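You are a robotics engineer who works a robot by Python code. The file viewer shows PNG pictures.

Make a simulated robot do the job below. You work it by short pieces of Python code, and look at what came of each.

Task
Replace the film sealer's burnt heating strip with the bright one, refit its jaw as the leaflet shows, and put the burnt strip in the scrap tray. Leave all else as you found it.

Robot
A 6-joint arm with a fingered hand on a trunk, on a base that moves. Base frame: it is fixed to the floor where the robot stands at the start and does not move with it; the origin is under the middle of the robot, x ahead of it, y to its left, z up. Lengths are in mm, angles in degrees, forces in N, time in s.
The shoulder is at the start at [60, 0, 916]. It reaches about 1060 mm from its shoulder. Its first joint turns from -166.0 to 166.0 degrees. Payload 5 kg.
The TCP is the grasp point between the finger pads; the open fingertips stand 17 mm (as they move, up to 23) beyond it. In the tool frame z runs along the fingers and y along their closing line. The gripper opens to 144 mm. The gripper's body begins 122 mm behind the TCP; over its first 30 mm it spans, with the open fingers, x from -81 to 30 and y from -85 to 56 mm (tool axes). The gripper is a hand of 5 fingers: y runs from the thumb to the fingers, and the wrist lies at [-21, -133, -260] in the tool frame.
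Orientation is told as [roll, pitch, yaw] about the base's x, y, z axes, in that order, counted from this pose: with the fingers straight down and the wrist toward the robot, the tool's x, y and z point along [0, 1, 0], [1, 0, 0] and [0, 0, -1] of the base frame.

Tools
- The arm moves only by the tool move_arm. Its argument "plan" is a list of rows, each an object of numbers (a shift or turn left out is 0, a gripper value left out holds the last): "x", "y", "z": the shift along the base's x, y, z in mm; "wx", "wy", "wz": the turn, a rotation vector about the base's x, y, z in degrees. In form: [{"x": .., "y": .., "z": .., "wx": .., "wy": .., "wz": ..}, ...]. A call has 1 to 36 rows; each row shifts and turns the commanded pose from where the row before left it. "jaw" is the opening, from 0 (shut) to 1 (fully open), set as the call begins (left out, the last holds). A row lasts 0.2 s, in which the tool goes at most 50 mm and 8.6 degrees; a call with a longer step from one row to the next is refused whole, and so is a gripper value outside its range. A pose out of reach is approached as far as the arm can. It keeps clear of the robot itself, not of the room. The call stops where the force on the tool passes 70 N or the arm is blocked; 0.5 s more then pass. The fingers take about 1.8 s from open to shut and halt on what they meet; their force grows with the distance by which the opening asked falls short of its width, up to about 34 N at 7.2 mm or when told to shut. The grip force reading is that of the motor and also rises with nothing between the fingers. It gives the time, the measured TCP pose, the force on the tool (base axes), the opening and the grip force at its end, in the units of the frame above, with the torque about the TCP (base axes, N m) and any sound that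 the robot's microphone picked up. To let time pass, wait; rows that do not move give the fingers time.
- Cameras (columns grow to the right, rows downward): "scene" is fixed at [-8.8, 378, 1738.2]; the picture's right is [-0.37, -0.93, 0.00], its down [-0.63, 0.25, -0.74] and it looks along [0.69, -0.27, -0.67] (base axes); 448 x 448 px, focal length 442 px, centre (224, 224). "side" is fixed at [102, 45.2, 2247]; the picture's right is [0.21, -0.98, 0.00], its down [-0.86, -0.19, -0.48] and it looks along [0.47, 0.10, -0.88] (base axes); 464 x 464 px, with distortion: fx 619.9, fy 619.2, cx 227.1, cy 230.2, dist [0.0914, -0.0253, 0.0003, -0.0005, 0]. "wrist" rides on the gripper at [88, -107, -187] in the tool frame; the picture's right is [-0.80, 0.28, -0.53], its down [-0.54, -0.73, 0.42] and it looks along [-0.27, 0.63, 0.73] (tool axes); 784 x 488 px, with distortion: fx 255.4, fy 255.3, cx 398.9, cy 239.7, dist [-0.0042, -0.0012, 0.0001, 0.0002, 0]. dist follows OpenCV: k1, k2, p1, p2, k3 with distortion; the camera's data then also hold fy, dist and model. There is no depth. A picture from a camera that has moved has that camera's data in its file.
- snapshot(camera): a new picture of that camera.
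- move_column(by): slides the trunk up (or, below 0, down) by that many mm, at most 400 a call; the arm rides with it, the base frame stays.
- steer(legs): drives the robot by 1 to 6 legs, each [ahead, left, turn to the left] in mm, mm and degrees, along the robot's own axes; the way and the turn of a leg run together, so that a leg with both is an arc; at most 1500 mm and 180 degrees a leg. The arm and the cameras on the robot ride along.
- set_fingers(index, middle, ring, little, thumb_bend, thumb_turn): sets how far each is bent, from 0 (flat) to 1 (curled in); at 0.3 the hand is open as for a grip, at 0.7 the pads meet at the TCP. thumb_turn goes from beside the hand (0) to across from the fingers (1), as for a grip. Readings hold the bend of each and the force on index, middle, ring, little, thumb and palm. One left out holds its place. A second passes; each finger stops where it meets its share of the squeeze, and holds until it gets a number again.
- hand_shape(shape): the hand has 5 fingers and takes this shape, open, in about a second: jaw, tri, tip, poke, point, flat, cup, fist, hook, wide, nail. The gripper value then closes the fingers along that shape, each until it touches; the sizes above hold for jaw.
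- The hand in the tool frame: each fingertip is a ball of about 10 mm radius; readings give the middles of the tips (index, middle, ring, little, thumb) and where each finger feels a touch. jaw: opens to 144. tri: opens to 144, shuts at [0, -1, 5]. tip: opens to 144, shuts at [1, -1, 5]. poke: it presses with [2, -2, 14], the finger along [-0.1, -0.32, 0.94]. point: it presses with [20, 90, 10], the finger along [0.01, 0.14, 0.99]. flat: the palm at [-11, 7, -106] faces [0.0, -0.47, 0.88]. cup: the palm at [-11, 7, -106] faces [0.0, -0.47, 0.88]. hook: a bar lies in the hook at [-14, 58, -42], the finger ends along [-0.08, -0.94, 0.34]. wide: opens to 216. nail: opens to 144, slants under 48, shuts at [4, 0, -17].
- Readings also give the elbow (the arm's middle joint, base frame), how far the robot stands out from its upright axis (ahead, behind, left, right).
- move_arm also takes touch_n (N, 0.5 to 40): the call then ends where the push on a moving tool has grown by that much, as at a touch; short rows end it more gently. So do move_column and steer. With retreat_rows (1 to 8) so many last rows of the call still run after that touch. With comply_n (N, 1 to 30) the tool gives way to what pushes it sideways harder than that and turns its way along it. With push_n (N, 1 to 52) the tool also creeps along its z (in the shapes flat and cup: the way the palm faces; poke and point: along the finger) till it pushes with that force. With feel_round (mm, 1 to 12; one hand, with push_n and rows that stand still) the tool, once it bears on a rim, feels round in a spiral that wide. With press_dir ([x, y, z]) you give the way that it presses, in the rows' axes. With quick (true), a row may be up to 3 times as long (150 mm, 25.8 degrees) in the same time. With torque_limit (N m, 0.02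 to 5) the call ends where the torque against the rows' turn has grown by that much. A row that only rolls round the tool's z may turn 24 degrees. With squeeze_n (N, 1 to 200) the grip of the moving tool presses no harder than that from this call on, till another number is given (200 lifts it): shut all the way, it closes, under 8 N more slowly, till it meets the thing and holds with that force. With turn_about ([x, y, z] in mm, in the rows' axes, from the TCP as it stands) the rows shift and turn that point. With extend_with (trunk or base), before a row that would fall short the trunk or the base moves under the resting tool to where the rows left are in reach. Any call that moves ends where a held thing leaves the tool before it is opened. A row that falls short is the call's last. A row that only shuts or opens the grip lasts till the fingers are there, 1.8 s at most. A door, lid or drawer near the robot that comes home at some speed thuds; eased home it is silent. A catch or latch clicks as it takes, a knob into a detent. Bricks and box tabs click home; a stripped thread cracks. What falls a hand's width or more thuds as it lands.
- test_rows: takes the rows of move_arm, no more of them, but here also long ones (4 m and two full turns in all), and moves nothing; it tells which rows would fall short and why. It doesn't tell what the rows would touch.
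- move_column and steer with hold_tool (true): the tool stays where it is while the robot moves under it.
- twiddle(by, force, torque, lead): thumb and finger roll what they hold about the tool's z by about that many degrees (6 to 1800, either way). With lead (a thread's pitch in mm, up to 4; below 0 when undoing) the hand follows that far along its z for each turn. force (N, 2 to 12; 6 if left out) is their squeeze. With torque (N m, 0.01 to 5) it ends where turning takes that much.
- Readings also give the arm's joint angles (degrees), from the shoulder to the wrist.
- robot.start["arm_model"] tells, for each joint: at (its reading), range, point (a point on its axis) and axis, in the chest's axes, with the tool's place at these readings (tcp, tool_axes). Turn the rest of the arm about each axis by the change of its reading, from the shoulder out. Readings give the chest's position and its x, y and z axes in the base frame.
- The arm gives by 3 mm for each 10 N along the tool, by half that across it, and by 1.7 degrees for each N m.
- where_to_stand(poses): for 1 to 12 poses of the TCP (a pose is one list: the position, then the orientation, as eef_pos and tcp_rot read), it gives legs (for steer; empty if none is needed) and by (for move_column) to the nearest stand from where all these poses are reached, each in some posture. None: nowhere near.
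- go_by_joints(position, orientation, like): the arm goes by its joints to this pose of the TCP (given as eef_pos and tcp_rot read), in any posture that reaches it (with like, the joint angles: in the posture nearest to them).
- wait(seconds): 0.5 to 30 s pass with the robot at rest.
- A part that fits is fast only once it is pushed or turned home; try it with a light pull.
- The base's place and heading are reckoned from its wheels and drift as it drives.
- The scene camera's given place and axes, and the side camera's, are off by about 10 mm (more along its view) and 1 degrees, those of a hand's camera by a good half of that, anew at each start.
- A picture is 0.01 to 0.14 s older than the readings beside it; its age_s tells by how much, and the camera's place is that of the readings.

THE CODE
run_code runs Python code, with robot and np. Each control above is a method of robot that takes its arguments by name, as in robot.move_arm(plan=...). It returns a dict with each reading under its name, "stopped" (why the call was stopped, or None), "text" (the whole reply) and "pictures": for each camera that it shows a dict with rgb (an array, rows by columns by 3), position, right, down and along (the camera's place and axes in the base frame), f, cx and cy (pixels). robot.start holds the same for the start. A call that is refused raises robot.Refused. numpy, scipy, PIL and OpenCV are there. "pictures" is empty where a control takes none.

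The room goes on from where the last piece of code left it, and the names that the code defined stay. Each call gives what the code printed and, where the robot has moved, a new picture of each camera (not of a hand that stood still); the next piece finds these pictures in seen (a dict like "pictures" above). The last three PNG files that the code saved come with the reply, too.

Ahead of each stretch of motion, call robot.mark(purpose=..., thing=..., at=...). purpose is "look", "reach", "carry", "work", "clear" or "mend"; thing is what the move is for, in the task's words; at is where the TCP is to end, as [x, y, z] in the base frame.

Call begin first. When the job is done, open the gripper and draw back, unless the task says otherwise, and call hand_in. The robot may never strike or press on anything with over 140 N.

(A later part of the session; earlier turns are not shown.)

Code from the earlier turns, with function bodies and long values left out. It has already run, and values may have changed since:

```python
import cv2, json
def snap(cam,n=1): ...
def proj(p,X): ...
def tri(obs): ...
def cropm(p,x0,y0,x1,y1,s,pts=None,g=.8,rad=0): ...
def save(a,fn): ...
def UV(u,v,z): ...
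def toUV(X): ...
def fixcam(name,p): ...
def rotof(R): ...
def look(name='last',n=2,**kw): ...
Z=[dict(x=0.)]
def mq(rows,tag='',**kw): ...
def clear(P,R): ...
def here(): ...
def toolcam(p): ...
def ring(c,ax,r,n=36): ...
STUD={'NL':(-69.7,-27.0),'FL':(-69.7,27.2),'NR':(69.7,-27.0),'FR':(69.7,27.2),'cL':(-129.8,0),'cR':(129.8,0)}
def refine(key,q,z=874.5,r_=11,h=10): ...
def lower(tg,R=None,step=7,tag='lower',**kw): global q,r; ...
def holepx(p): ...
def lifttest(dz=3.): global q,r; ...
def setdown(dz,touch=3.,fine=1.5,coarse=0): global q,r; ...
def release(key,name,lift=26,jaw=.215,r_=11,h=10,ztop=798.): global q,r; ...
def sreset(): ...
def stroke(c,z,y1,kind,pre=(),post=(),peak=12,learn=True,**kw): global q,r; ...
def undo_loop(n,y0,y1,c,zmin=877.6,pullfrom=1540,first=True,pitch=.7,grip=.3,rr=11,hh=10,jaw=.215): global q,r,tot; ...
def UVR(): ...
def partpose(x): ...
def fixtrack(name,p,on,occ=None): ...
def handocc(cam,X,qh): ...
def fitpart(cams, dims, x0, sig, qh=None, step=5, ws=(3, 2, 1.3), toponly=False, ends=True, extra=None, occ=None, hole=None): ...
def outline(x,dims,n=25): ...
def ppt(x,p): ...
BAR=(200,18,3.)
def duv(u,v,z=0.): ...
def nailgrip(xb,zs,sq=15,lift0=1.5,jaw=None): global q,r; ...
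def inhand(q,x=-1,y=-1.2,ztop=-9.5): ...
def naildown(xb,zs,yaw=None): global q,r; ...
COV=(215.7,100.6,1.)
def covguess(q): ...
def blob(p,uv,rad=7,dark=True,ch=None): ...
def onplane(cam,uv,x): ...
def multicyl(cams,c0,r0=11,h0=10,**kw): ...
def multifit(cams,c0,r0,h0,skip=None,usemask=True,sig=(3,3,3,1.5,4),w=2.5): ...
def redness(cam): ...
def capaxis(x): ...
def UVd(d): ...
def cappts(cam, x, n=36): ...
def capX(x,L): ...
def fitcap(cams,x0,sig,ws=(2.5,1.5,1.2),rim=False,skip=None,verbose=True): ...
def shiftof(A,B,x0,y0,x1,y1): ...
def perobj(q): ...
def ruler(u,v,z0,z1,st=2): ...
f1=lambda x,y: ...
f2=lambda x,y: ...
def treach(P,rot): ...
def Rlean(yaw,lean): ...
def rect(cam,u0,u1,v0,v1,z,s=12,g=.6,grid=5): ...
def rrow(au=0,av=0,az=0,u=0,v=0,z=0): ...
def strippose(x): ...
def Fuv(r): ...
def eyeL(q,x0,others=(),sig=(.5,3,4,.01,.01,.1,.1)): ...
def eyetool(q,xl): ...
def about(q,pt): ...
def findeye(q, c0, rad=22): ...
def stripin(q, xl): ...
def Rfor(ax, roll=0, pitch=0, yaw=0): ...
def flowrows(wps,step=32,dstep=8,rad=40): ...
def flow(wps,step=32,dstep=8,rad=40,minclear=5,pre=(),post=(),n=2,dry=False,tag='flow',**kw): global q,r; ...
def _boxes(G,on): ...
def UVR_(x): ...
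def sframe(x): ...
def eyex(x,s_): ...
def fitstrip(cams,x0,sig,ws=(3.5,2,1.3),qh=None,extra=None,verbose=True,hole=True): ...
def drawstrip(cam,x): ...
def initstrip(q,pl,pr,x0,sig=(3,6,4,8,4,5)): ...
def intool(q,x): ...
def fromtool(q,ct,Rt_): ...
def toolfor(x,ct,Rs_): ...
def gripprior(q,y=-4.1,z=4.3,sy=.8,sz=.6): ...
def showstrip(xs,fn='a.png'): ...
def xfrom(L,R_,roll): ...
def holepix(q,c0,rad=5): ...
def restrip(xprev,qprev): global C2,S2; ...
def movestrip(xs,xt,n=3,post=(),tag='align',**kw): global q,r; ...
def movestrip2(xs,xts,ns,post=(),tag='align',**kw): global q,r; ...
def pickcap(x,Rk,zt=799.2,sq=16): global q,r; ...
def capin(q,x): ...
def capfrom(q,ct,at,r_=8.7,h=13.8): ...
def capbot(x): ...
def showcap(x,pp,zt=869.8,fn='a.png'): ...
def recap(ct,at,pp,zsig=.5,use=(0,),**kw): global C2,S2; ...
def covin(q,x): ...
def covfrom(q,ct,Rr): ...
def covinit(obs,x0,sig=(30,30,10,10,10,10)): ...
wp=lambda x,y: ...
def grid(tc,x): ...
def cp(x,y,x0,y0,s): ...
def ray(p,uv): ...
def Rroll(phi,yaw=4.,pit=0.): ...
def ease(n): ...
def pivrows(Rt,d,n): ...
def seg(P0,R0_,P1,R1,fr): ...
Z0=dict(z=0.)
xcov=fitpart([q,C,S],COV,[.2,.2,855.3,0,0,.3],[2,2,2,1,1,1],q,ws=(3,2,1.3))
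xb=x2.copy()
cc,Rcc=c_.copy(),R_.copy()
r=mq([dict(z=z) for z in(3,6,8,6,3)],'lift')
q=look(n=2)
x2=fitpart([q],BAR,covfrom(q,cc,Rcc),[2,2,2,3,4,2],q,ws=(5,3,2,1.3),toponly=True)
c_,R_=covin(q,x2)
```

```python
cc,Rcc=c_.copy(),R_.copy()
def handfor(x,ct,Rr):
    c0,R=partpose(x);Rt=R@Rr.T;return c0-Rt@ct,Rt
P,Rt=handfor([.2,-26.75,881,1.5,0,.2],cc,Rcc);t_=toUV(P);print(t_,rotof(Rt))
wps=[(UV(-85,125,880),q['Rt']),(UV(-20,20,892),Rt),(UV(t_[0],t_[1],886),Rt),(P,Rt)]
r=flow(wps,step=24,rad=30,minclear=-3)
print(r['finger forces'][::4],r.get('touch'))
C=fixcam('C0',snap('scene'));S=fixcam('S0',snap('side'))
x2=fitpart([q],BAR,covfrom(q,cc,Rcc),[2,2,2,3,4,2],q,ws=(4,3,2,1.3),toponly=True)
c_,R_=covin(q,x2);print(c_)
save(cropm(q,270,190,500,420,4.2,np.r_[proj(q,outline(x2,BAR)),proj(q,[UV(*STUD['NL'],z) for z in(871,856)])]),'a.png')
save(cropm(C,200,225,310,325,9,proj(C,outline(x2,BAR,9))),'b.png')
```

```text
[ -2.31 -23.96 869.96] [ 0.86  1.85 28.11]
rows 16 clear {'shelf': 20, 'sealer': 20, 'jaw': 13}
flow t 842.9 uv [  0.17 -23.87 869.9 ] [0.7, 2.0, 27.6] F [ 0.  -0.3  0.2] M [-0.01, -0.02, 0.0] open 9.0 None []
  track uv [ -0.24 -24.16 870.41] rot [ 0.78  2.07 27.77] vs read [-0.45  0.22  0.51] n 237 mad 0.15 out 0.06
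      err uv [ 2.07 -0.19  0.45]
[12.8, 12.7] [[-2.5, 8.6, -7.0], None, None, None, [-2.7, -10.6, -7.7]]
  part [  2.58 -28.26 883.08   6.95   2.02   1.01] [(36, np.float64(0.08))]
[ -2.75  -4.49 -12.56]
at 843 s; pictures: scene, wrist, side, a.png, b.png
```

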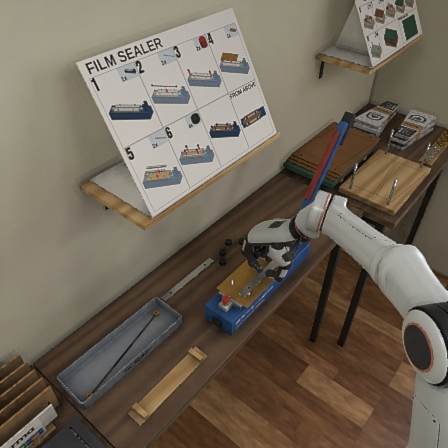

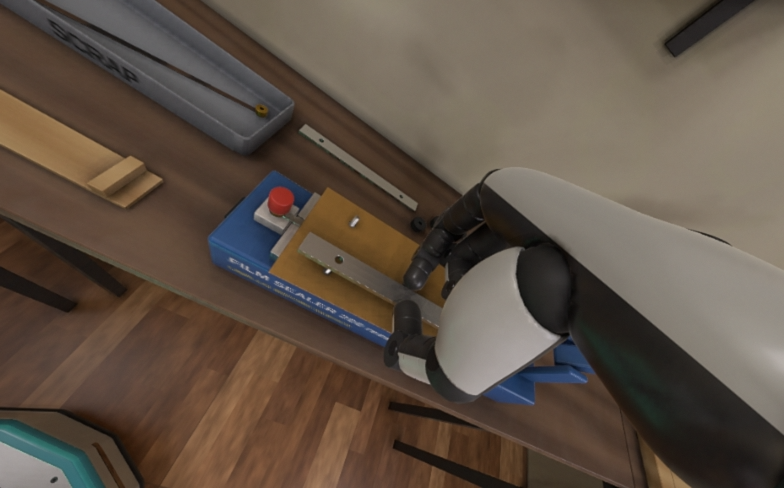

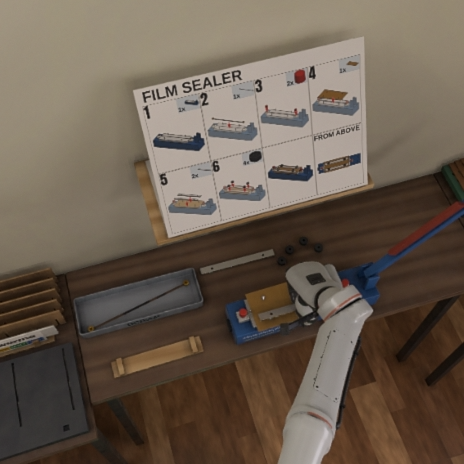

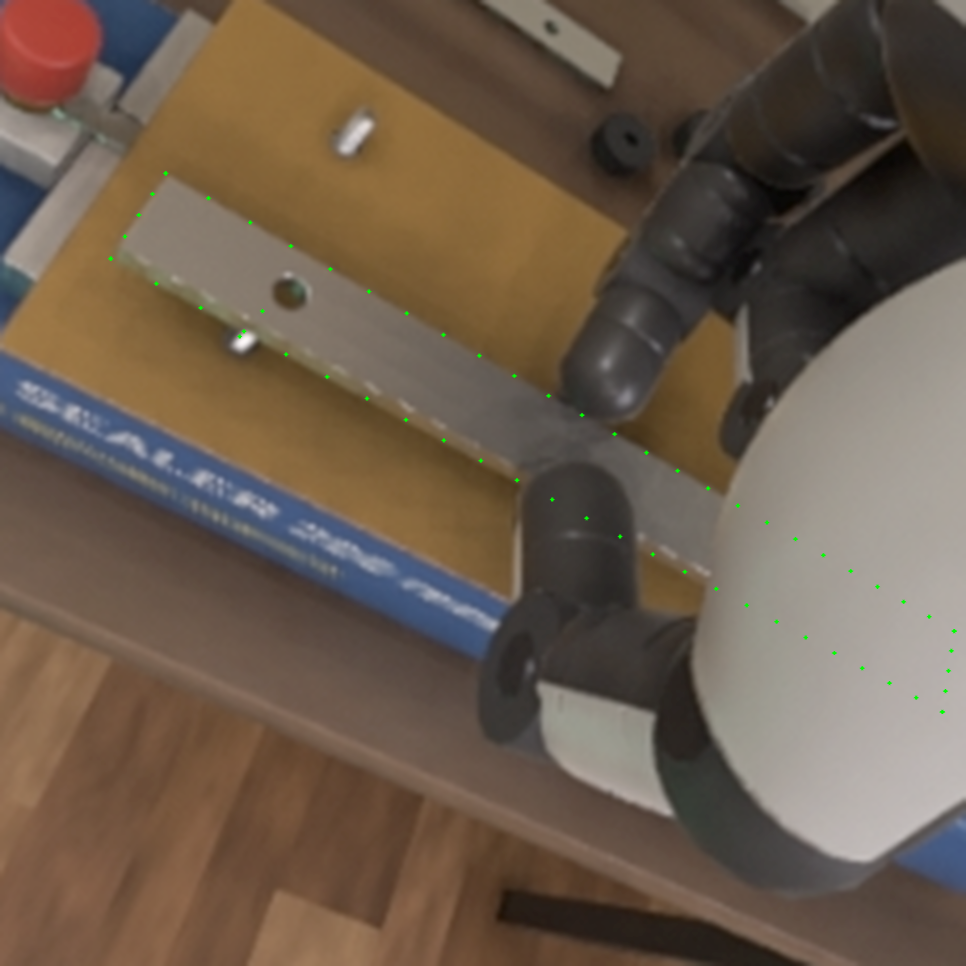

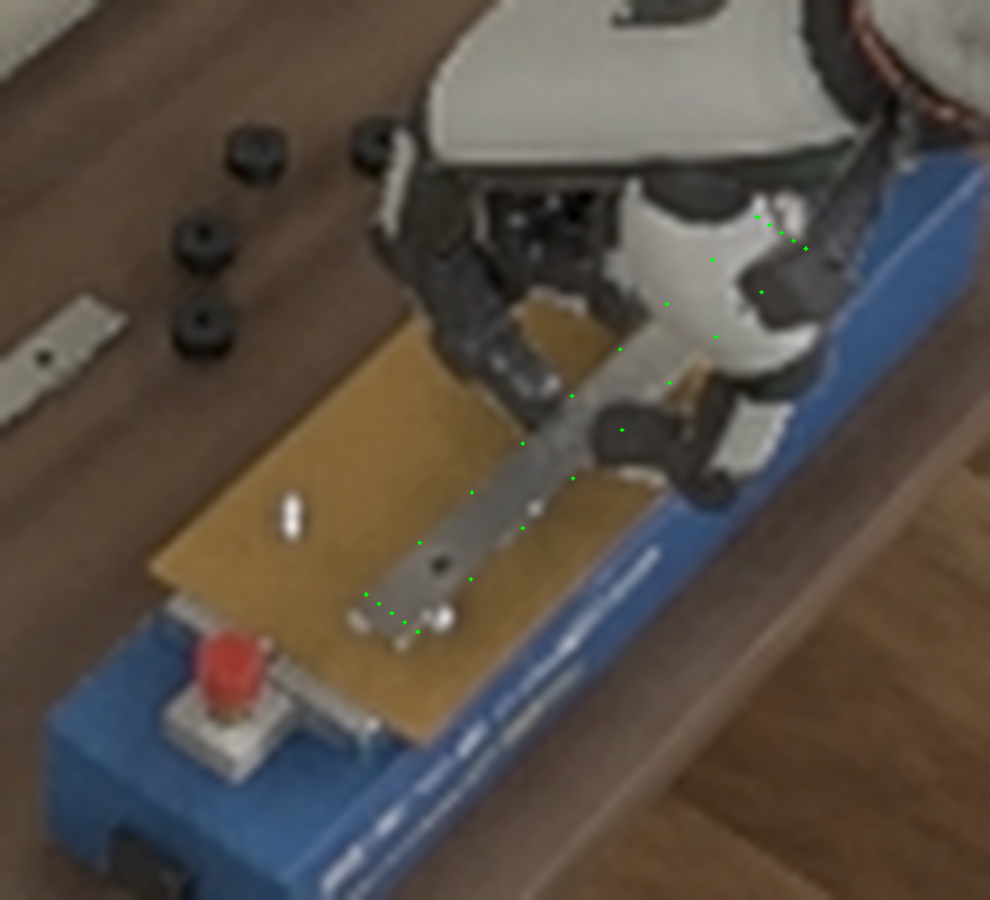

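```python
def barfit(cams,x0,ct,sg=(.4,.6,.6),ws=(3,2,1.3),toponly=False):
    ex=lambda x:((partpose(x)[0]-q['P'])@q['Rt']-ct)/np.array(sg)
    x=fitpart(cams,BAR,x0,[3,3,3,3,6,4],q,ws=ws,toponly=toponly,extra=ex,step=4)
    print('    in hand',covin(q,x)[0],'holes',ppt(x,[[-70,0,0],[70,0,0]]).round(2).tolist());return x
CT=np.array([-2.35,-2.5,-10.6])
x0=covfrom(q,cc,Rcc)
x2=barfit([q],x0,CT);x3=barfit([q,C,S],x0,CT)
print(proj(q,UV(*ppt(x2,[-70,0,0]))),cp(290,291,270,190,4.2))
X=tri([(q,cp(290,291,270,190,4.2)),(C,cp(441,566,200,225,9))]);print(toUV(X[0]),X[1])
save(cropm(q,285,215,425,325,7,np.r_[proj(q,outline(x3,BAR)),proj(q,[UV(*ppt(x3,[-70,0,0])),UV(*STUD['NL'],856)])]),'a.png')
```

```text
part [  2.34 -26.58 881.     2.19  -0.41  -0.24] [(46, np.float64(0.04))]
    in hand [ -2.5   -2.74 -10.53] holes [[-67.66, -26.29, 880.5], [72.34, -26.87, 881.5]]
  part [  2.16 -26.68 881.02   2.78  -1.69  -0.9 ] [(46, np.float64(0.08)), (51, np.float64(0.19)), (40, np.float64(0.18))]
    in hand [ -2.33  -2.84 -10.55] holes [[-67.8, -25.58, 878.96], [72.12, -27.78, 883.09]]
[338.47 260.04] (338.66666666666663, 258.9047619047619)
[-67.55 -24.36 876.24] [array([-0.77,  1.11]), array([-0.27, -0.32])]
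at 843 s; pictures: a.png
```

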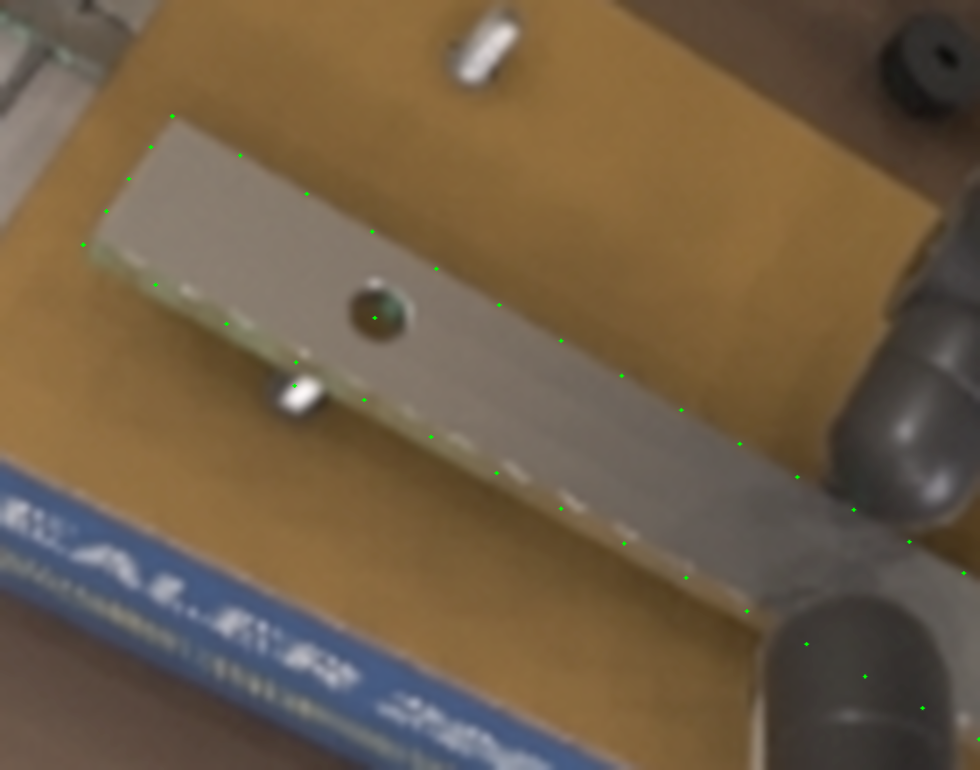

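```python
C=fixcam('C0',snap('scene',8))
def dots(a,cam,X,x0,y0,s,col):
    for p in np.atleast_2d(proj(cam,X)): cv2.circle(a,(int(((p[0]-x0+.5)*s-.5)*8),int(((p[1]-y0+.5)*s-.5)*8)),14,col,-1,cv2.LINE_AA,3)
a=cropm(C,212,262,282,312,14)
for x,col in((x2,(0,255,0)),(x3,(255,0,0))):
    dots(a,C,np.r_[outline(x,BAR,9),[UV(*ppt(x,[-70,0,0]))]],212,262,14,col)
dots(a,C,np.r_[outline(xcov,COV,7),[UV(*STUD[k],z) for k in('NL','FL') for z in(855.3,870)]],212,262,14,(0,0,255))
save(a,'a.png')
a=cropm(S,240,290,310,335,14)
for x,col in((x2,(0,255,0)),(x3,(255,0,0))):
    dots(a,S,np.r_[outline(x,BAR,9),[UV(*ppt(x,[-70,0,0]))]],240,290,14,col)
dots(a,S,np.r_[outline(xcov,COV,7),[UV(*STUD[k],z) for k in('NL','FL') for z in(855.3,870)]],240,290,14,(0,0,255))
save(a,'b.png')
print(toUV(C['position']),toUV(S['position']),toUV(q['position']))
```

```text
[-677.93 -433.29 1741.44] [-324.52 -499.36 2251.87] [ -89.44 -117.77 1060.51]
at 843 s; pictures: a.png, b.png
```

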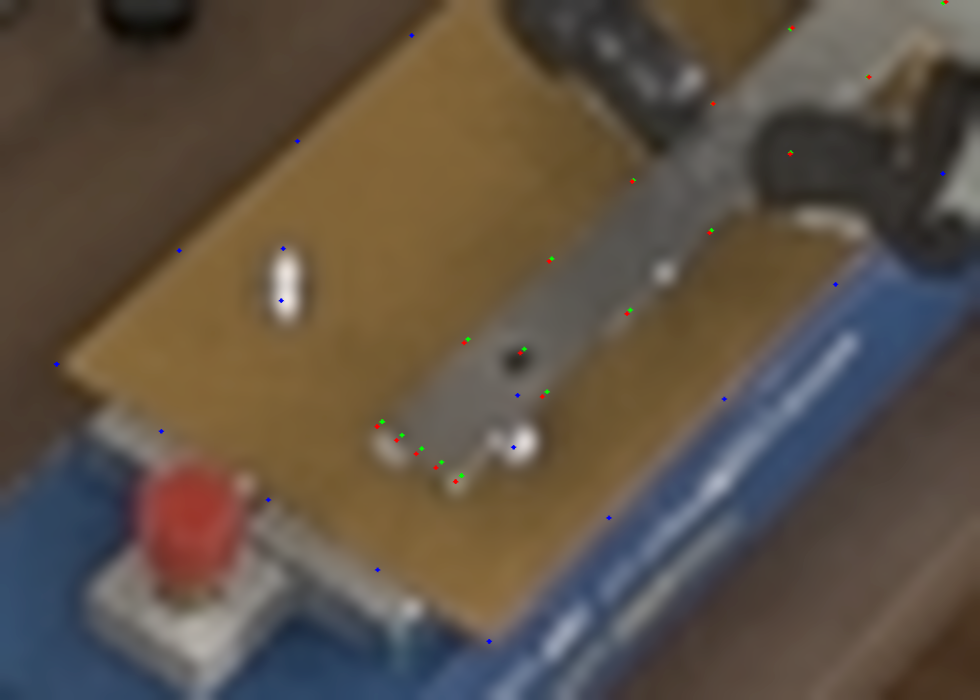

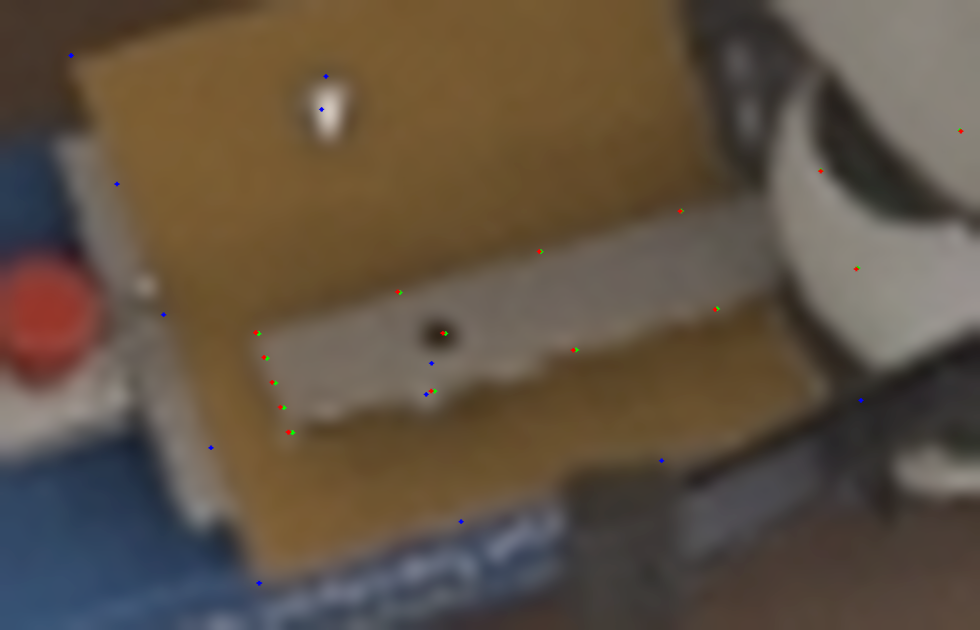

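```python
xe=np.array([2.25,-26.65,881.,2.5,-2.8,-1.35]);cc,Rcc=covin(q,xe)
def barmove(xe,xt,fr=(.3,.4,.3),tail=(),tag='trim',**kw):
    global r,q
    c0,R=partpose(xe);c1,R1=partpose(xt);rows=seg(c0,R,c1,R1,fr)+list(tail)
    r=mq(rows,tag,turn_about=(c0-q['P']).tolist(),**kw);q=look(n=3);print(r['finger forces'][::4],r.get('touch'))
barmove(xe,[.2,-26.75,877.5,2.,-1.5,.2],touch_n=1.5)
xe=covfrom(q,cc,Rcc);print(xe,ppt(xe,[[-70,0,0],[70,0,0]]))
x2=barfit([q],xe,CT)
C=fixcam('C0',snap('scene',6))
a=cropm(C,212,262,282,312,14)
for x,col in((x2,(0,255,0)),(xe,(255,0,0))):
    dots(a,C,np.r_[outline(x,BAR,9),[UV(*ppt(x,[-70,0,0]))]],212,262,14,col)
save(a,'b.png')
save(cropm(q,285,215,425,325,7,np.r_[proj(q,outline(xe,BAR)),proj(q,[UV(*ppt(xe,[-70,0,0])),UV(*STUD['NL'],856),UV(*STUD['NL'],870)])]),'a.png')
```

```text
trim t 844.0 uv [ -3.68 -25.84 866.3 ] [2.3, 2.4, 29.2] F [ 0.4  0.1 -0.5] M [-0.04, -0.03, 0.01] open 9.0 None []
  track uv [ -3.3  -24.82 866.36] rot [ 2.25  2.38 29.35] vs read [1.07 0.17 0.06] n 239 mad 0.16 out 0.06
[12.9, 12.7] [[-1.9, 8.2, -7.3], None, None, None, [-2.6, -9.5, -7.1]]
[ -0.47 -27.19 876.9    2.18  -1.33   0.18] [[-70.46 -27.41 875.27]
 [ 69.51 -26.97 878.52]]
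  part [ -0.47 -27.15 876.86   2.88   0.66   1.11] [(46, np.float64(0.03))]
    in hand [ -2.42  -2.76 -10.5 ] holes [[-70.45, -28.5, 877.68], [69.51, -25.79, 876.05]]
at 844 s; pictures: scene, wrist, side, b.png, a.png
```

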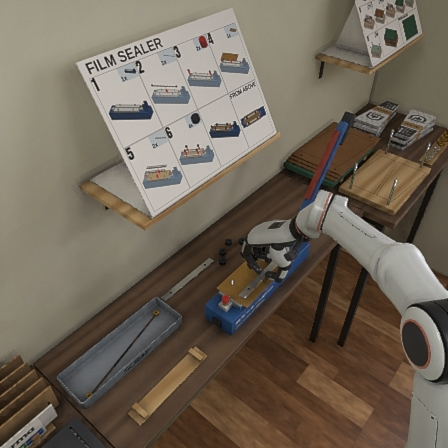

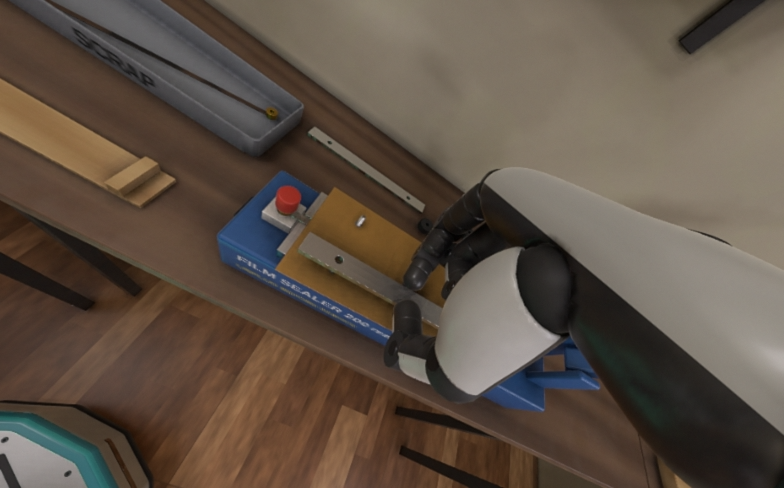

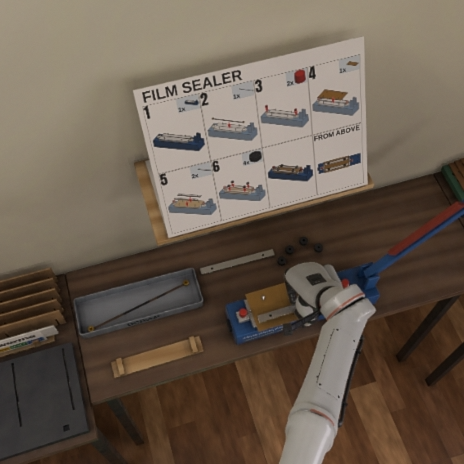

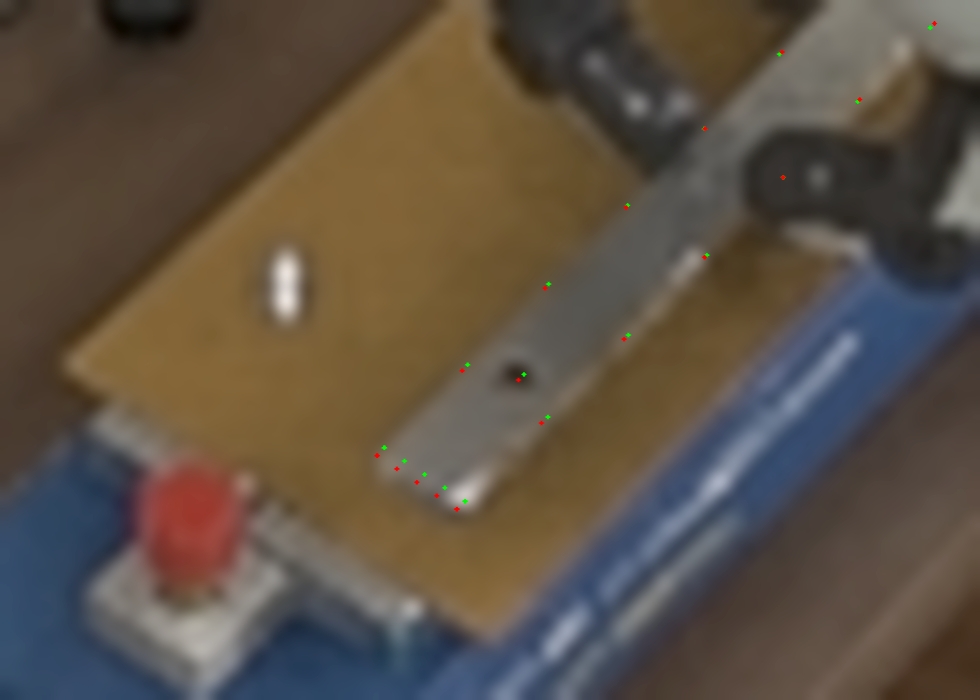

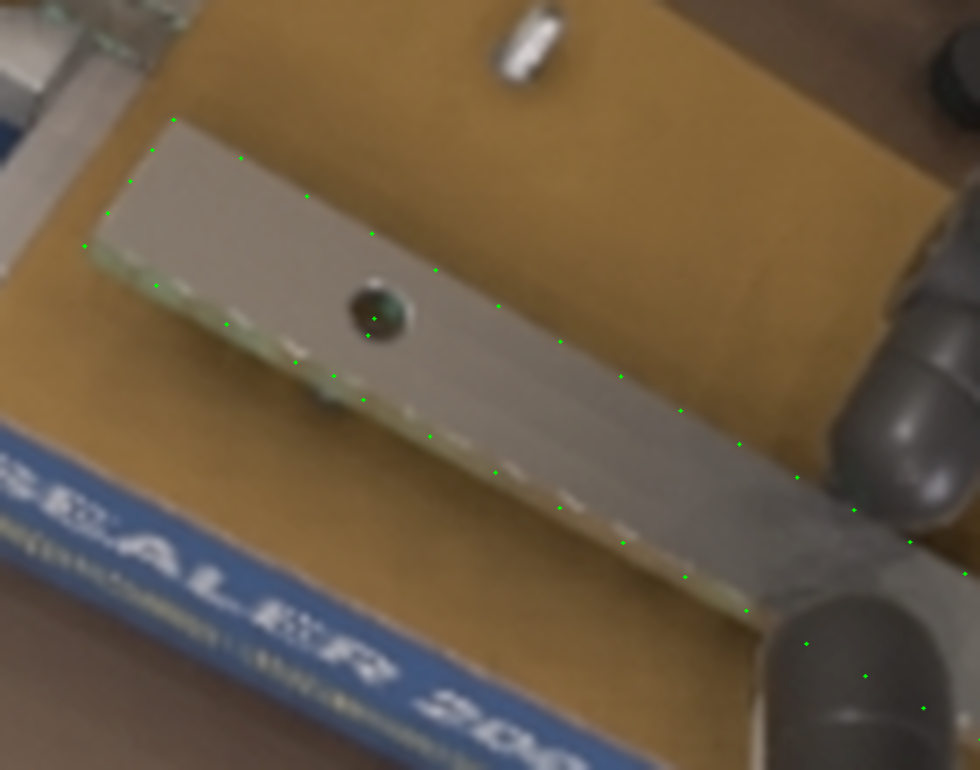

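```python
def holeL(q):
    p0=np.array([339,259.]);x0,y0=(p0-9).astype(int);g=q['rgb'][y0:y0+19,x0:x0+19].astype(float).mean(2);w_=np.maximum(0,np.median(g)*.75-g);yy,xx=np.mgrid[:19,:19]
    w_*=np.hypot(xx-9,yy-9)<7;return np.array([x0+(w_*xx).sum()/w_.sum(),y0+(w_*yy).sum()/w_.sum()])
h0=holeL(q)
r=mq([duv(.55,.25,-.8),duv(0,0,-1.6),duv(0,0,-1.6),duv(0,0,-1.3),duv(0,0,-.8)],'down',touch_n=1.5);q=look(n=3);print(r['finger forces'][::4],r.get('touch'))
xe=covfrom(q,cc,Rcc);print(xe,ppt(xe,[[-70,0,0],[70,0,0]]),holeL(q)-h0)
x2=barfit([q],xe,CT)
save(cropm(q,285,215,425,325,7,np.r_[proj(q,outline(xe,BAR)),proj(q,[UV(*STUD['NL'],856),UV(*STUD['NL'],869)])]),'a.png')
```

```text
down t 845.3 uv [ -2.7 -24.1 860.1] [2.4, 2.4, 29.2] F [-0.1  0.2 -1.5] M [-0.01, 0.0, -0.01] open 8.6 None []
  track uv [ -2.66 -24.56 860.93] rot [ 2.29  2.35 29.31] vs read [-0.38 -0.26  0.83] n 236 mad 0.19 out 0.04
[12.7, 12.6] [[-2.7, 7.7, -7.7], None, None, None, [-2.5, -9.6, -7.1]]
[  0.17 -26.93 871.46   2.22  -1.29   0.15] [[-69.81 -27.11 869.89]
 [ 70.16 -26.75 873.04]] [-2.01 -0.66]
  part [  0.11 -26.83 871.44   2.32  -2.46   0.45] [(42, np.float64(0.04))]
    in hand [ -2.35  -2.71 -10.51] holes [[-69.82, -27.38, 868.43], [70.04, -26.29, 874.45]]
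at 845 s; pictures: scene, wrist, side, a.png
```

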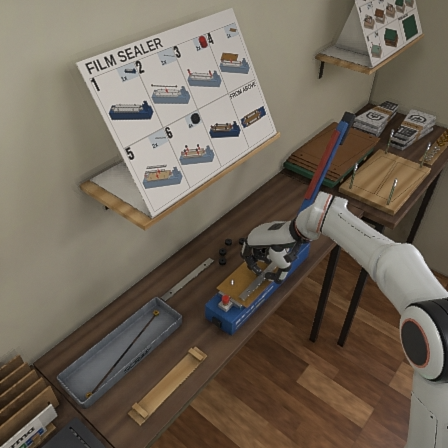

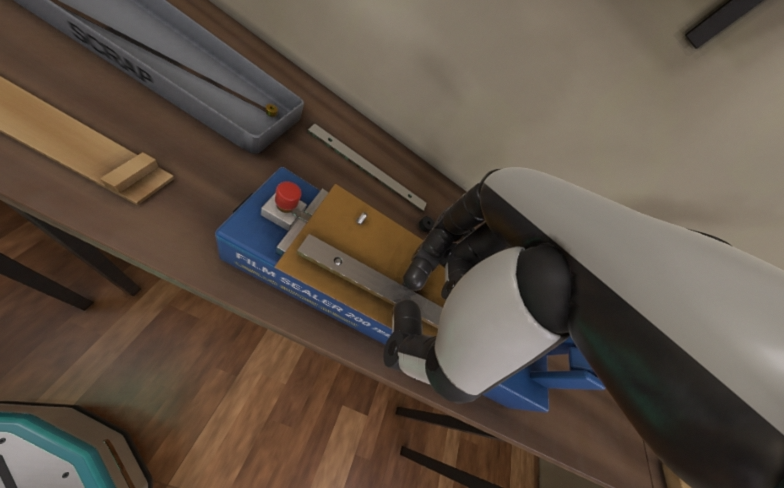

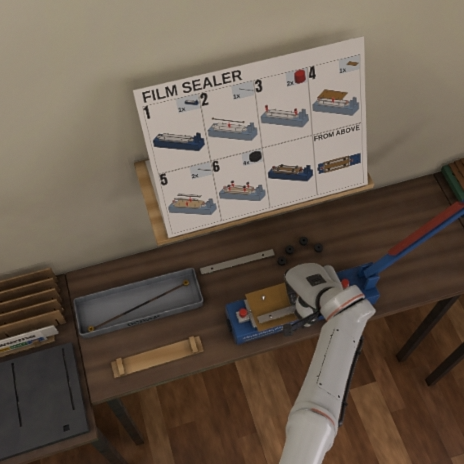

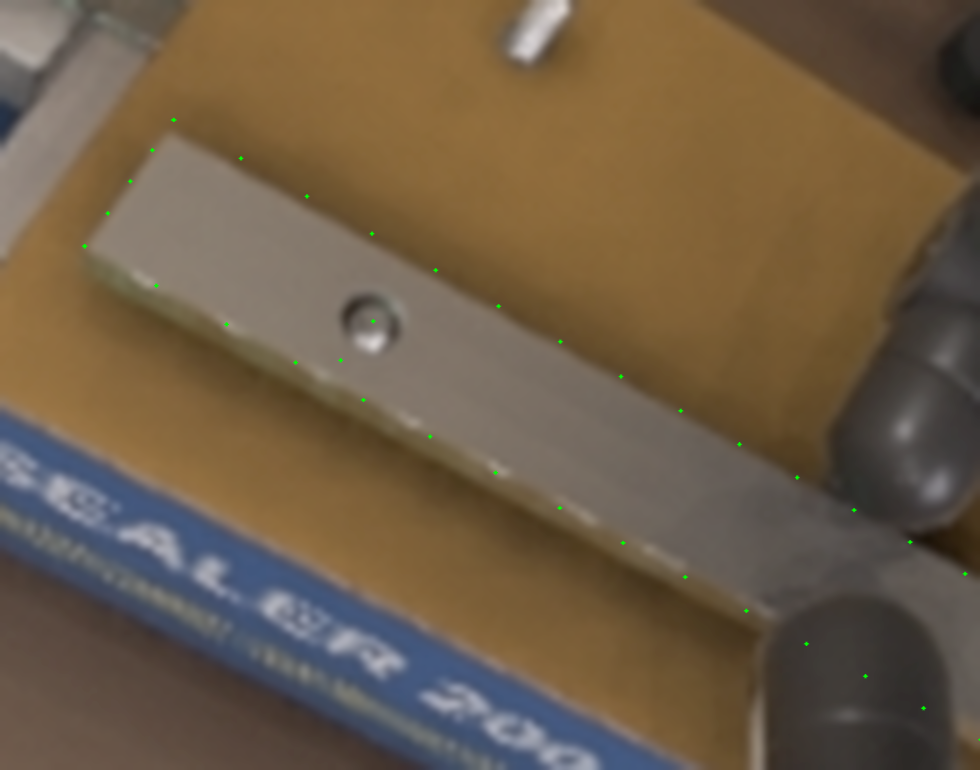

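```python
xe=np.array([.15,-26.3,871.,2.3,-1.5,.9]);cc,Rcc=covin(q,xe)
ref=q
pv=UV(-69.7,-27,868.5)-q['P']
r=mq([rrow(0,0,-.3),rrow(0,0,-.35),duv(0,0,-.8),duv(0,0,-1.2),duv(0,0,-1.2)],'swing',turn_about=pv.tolist(),touch_n=1.5);q=look(n=3);print(r['finger forces'][::4],r.get('touch'))
xe=covfrom(q,cc,Rcc);print(xe,ppt(xe,[[-70,0,0],[70,0,0]]))
x2=barfit([q],xe,CT)
a=cropm(ref,290,220,380,290,7);b=cropm(q,290,220,380,290,7);save(np.vstack([a,b]),'a.png')
```

```text
swing t 846.7 uv [ -1.83 -24.58 856.9 ] [2.3, 2.4, 28.7] F [-0.1 -0.9 -0.3] M [-0.02, -0.01, 0.02] open 8.6 None []
  track uv [ -3.04 -25.05 856.94] rot [ 2.3   2.44 28.82] vs read [-0.99  0.83  0.04] n 235 mad 0.19 out 0.08
[13.2, 12.7] [[-2.2, 8.4, -7.1], None, None, None, [-3.6, -10.0, -7.4]]
[ -0.24 -26.8  867.01   2.21  -1.49   0.41] [[-70.21 -27.3  865.19]
 [ 69.74 -26.3  868.83]]
  part [ -0.67 -26.36 867.65  -9.15  -3.41  -1.21] [(46, np.float64(0.12))]
    in hand [ -1.95  -1.75 -10.73] holes [[-70.53, -24.89, 863.49], [69.19, -27.84, 871.81]]
at 847 s; pictures: scene, wrist, side, a.png
```

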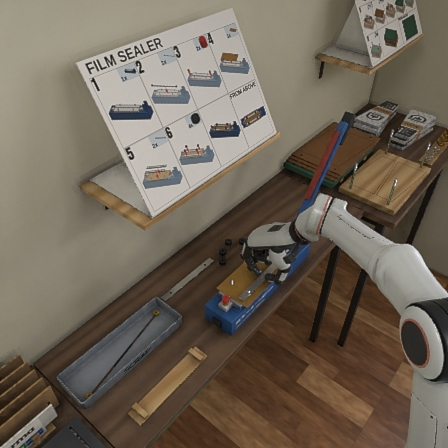

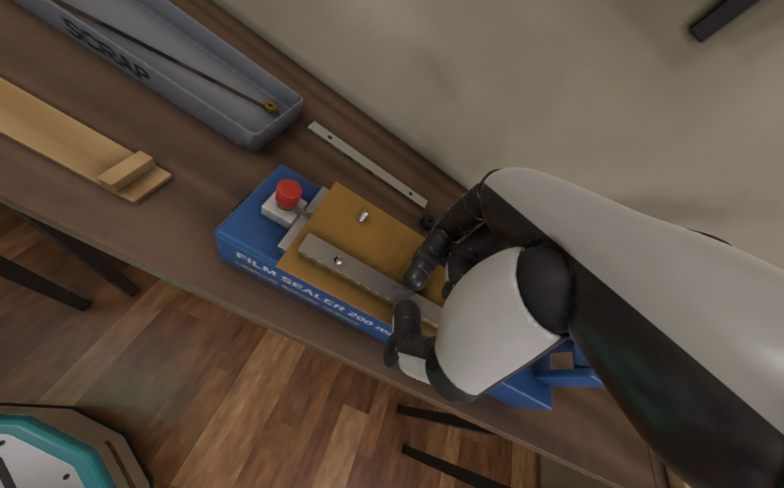

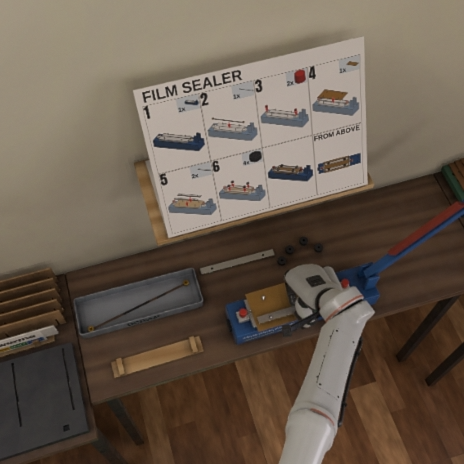

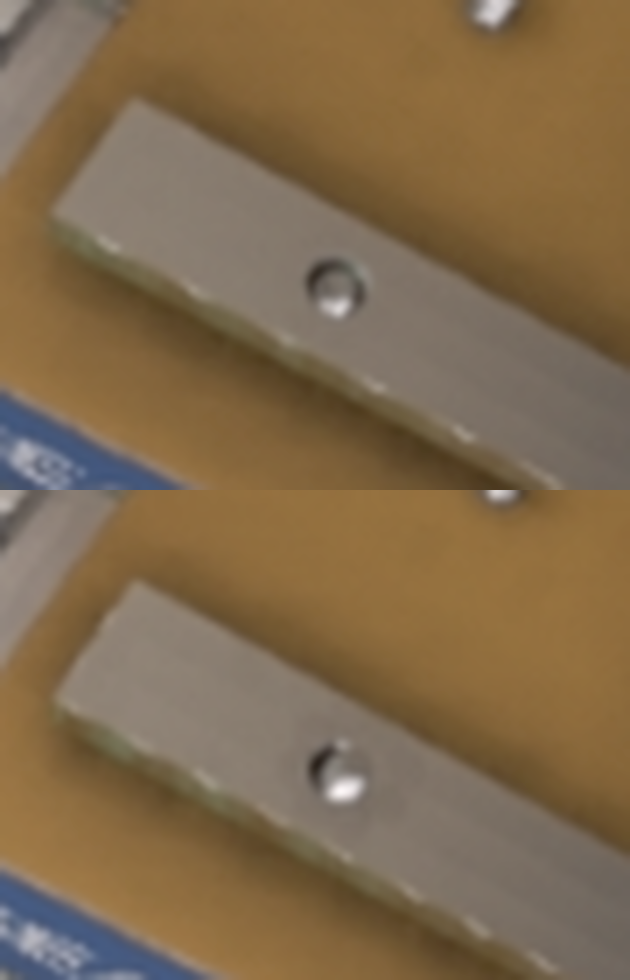

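```python
ref=q
r=mq([duv(.6,.1,-1),duv(0,0,-2),duv(0,0,-2),duv(0,0,-1.5),duv(0,0,-1.2),duv(0,0,-1)],'down',touch_n=2);q=look(n=3);print(r['finger forces'][::4],r.get('touch'))
xe=covfrom(q,cc,Rcc);print(xe,ppt(xe,[[-70,0,0],[70,0,0]]))
x2=barfit([q],[.2,-26.6,859,0,0,.3],CT)
a=cropm(ref,290,220,450,330,5);b=cropm(q,290,220,450,330,5);save(np.vstack([a,b]),'a.png')
```

```text
down t 848.2 uv [ -2.47 -24.91 851.8 ] [2.2, 2.3, 28.7] F [0.6 0.  1.1] M [0.0, 0.0, -0.01] open 8.7 stopped in row 5: the force on the tool changed by as much as was asked; the commanded pose now lies on the row's line, as far along as the tool got ["stopped in row 5: the force on the tool changed by as much as was asked; the commanded pose now lies on the row's line, as far along as the tool got"]
  track uv [ -1.95 -25.02 851.82] rot [ 2.26  2.36 28.8 ] vs read [ 0.16 -0.5   0.02] n 230 mad 0.23 out 0.13
[13.6, 13.1] [[-2.0, 7.8, -7.3], None, None, None, [-2.2, -10.6, -7.2]]
[  0.84 -26.79 861.89   2.29  -1.53   0.39] [[-69.14 -27.26 860.02]
 [ 70.81 -26.31 863.76]]
  part [  0.49 -26.31 862.47  -9.29  -2.65  -1.47] [(46, np.float64(0.11))]
    in hand [ -2.04  -1.71 -10.68] holes [[-69.41, -24.52, 859.24], [70.39, -28.11, 865.71]]
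at 848 s; pictures: scene, wrist, side, a.png
```

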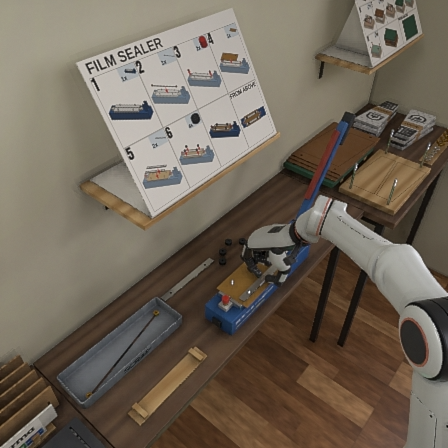

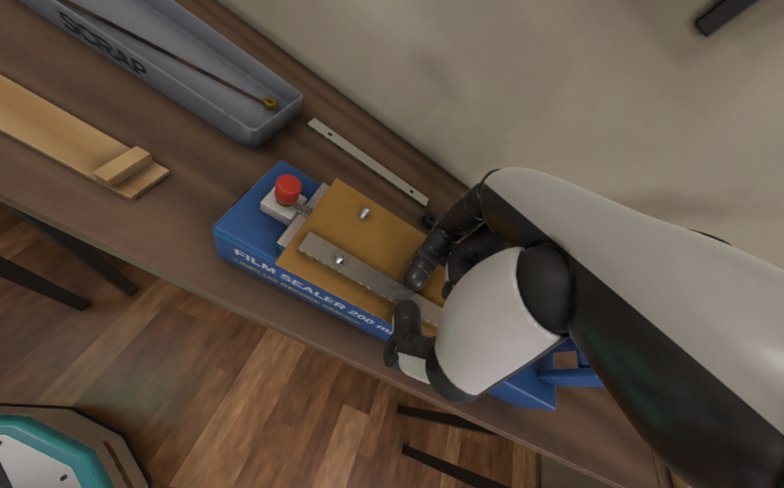

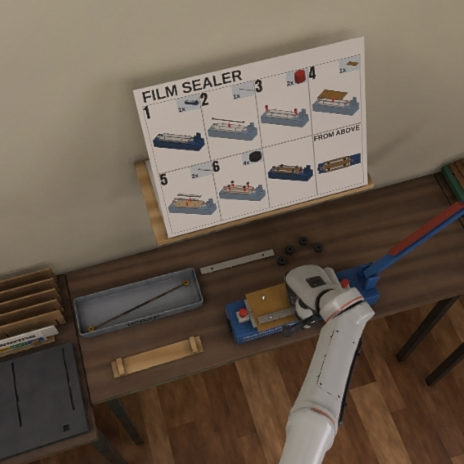

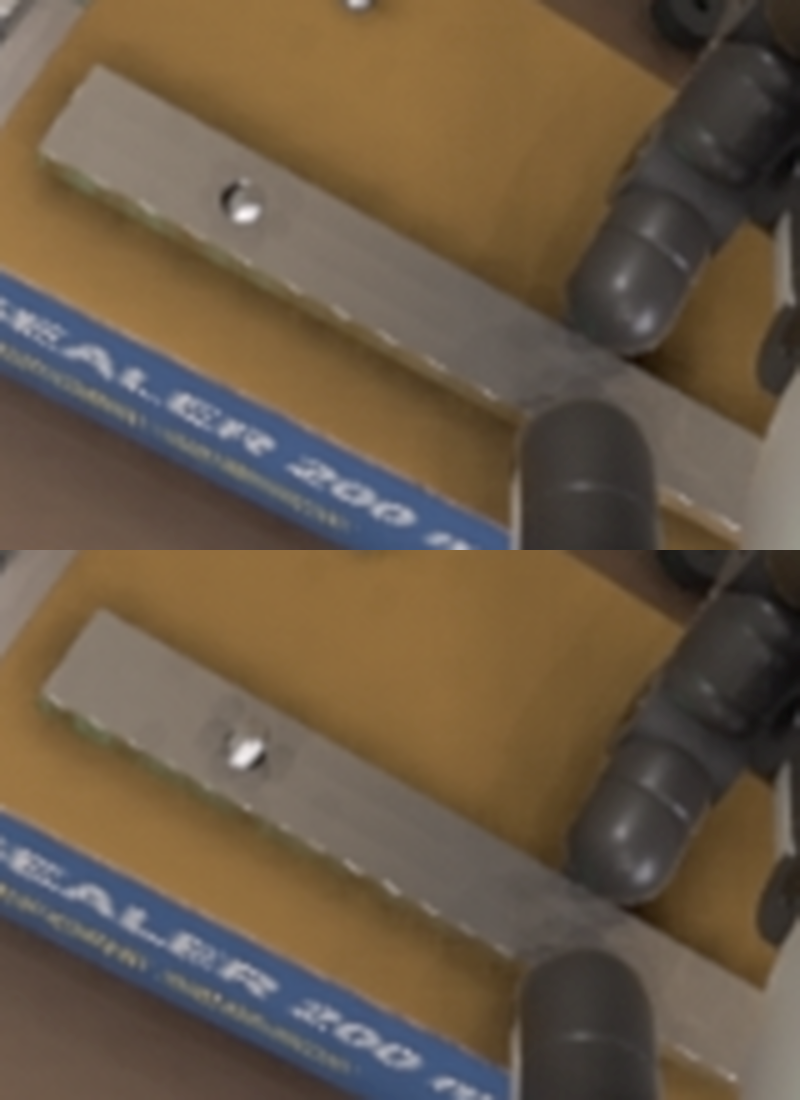

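```python
ref=q
r=mq([duv(-.2,0,-.8),duv(0,0,-.9),duv(0,0,-.8),Z0,Z0],'down',touch_n=3.5);q=look(n=3);print(r['finger forces'][::4],r.get('touch'),r.get('mean force'))
xe=covfrom(q,cc,Rcc);print(xe)
a=cropm(ref,290,220,450,330,5);b=cropm(q,290,220,450,330,5);save(np.vstack([a,b]),'a.png')
```

```text
down t 849.5 uv [ -2.27 -25.37 850.9 ] [2.2, 2.3, 28.7] F [-0.4  0.   0.3] M [0.08, -0.02, -0.01] open 8.7 stopped in row 4: the force on the tool changed by as much as was asked; the commanded pose now lies on the row's line, as far along as the tool got ["stopped in row 4: the force on the tool changed by as much as was asked; the commanded pose now lies on the row's line, as far along as the tool got"]
  track uv [ -2.65 -24.39 851.78] rot [ 2.27  2.37 28.81] vs read [0.66 0.81 0.88] n 229 mad 0.21 out 0.1
[14.1, 13.6] [[-1.1, 8.2, -6.2], None, None, None, [-2.4, -9.5, -6.7]] None
[  0.14 -26.16 861.85   2.28  -1.52   0.4 ]
at 849 s; pictures: scene, wrist, side, a.png
```

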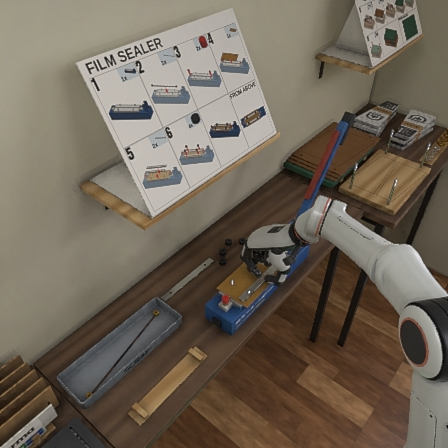

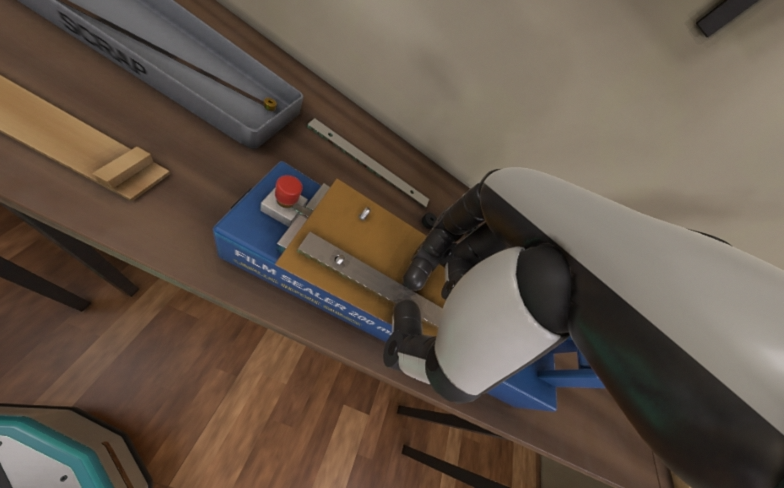

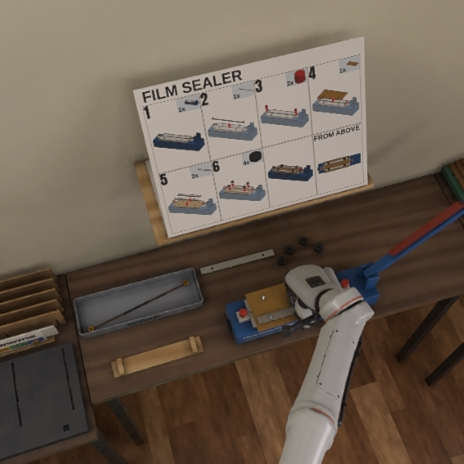

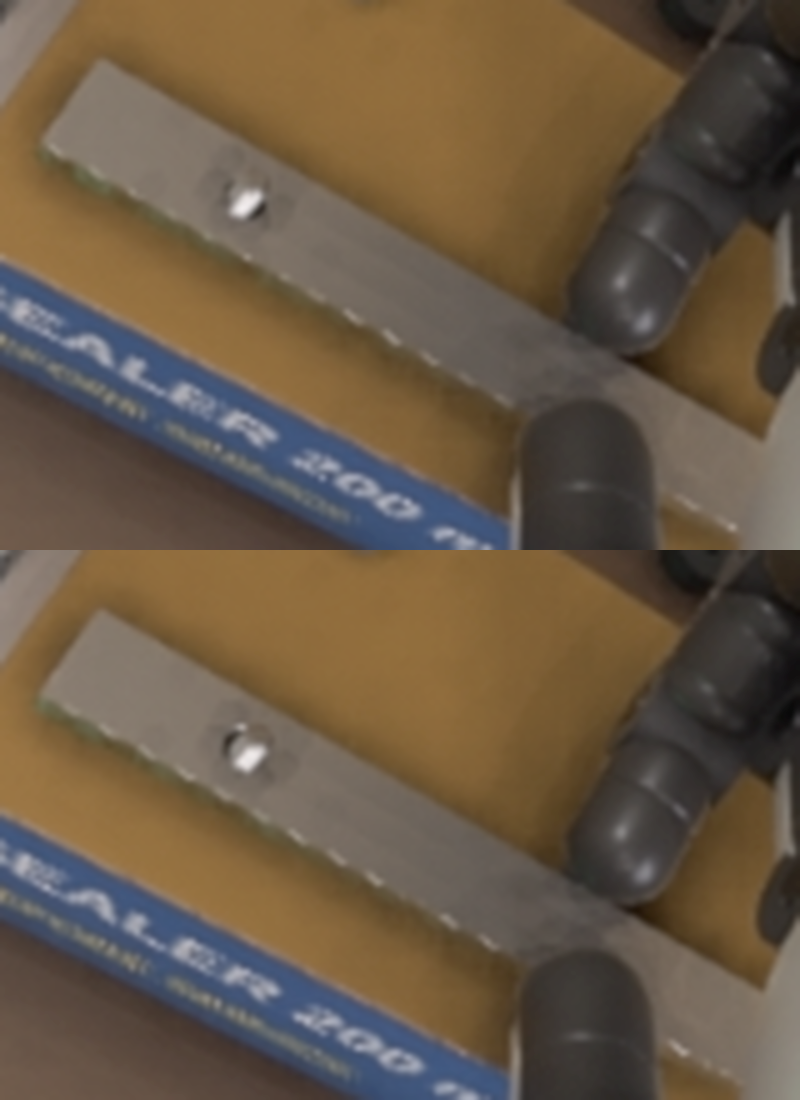

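```python
robot.mark(purpose='clear',thing='near bar',at=[float(x) for x in UV(-2,-24,890)])
r=mq([Z0,Z0,Z0]+[duv(0,0,36*e) for e in ease(4)],'off',jaw=26/144)
ON={'cover'};q=look(n=3)
C=fixcam('C0',snap('scene',3));S=fixcam('S0',snap('side',3))
xN=fitpart([q,C,S],BAR,[.2,-26.6,858.6,0,0,.2],[2,2,2,.5,2,1],q,ws=(3,2,1.3),toponly=False)
save(cropm(q,270,200,480,360,4.5,proj(q,outline(xN,BAR))),'a.png')
save(cropm(C,200,225,310,325,9,proj(C,outline(xN,BAR,9))),'b.png')
```

```text
off t 852.1 uv [ -2.97 -24.17 886.9 ] [2.1, 2.3, 28.6] F [-0.6 -1.   0.2] M [0.01, 0.0, 0.02] open 26.6 None []
  track uv [ -1.96 -24.78 888.27] rot [ 2.22  2.43 28.79] vs read [-0.04 -1.18  1.37] n 251 mad 0.17 out 0.08
  part [  0.07 -24.97 859.41  -0.26   1.19   0.65] [(43, np.float64(0.11)), (54, np.float64(0.18)), (33, np.float64(0.25))]
at 852 s; pictures: scene, wrist, side, a.png, b.png
```

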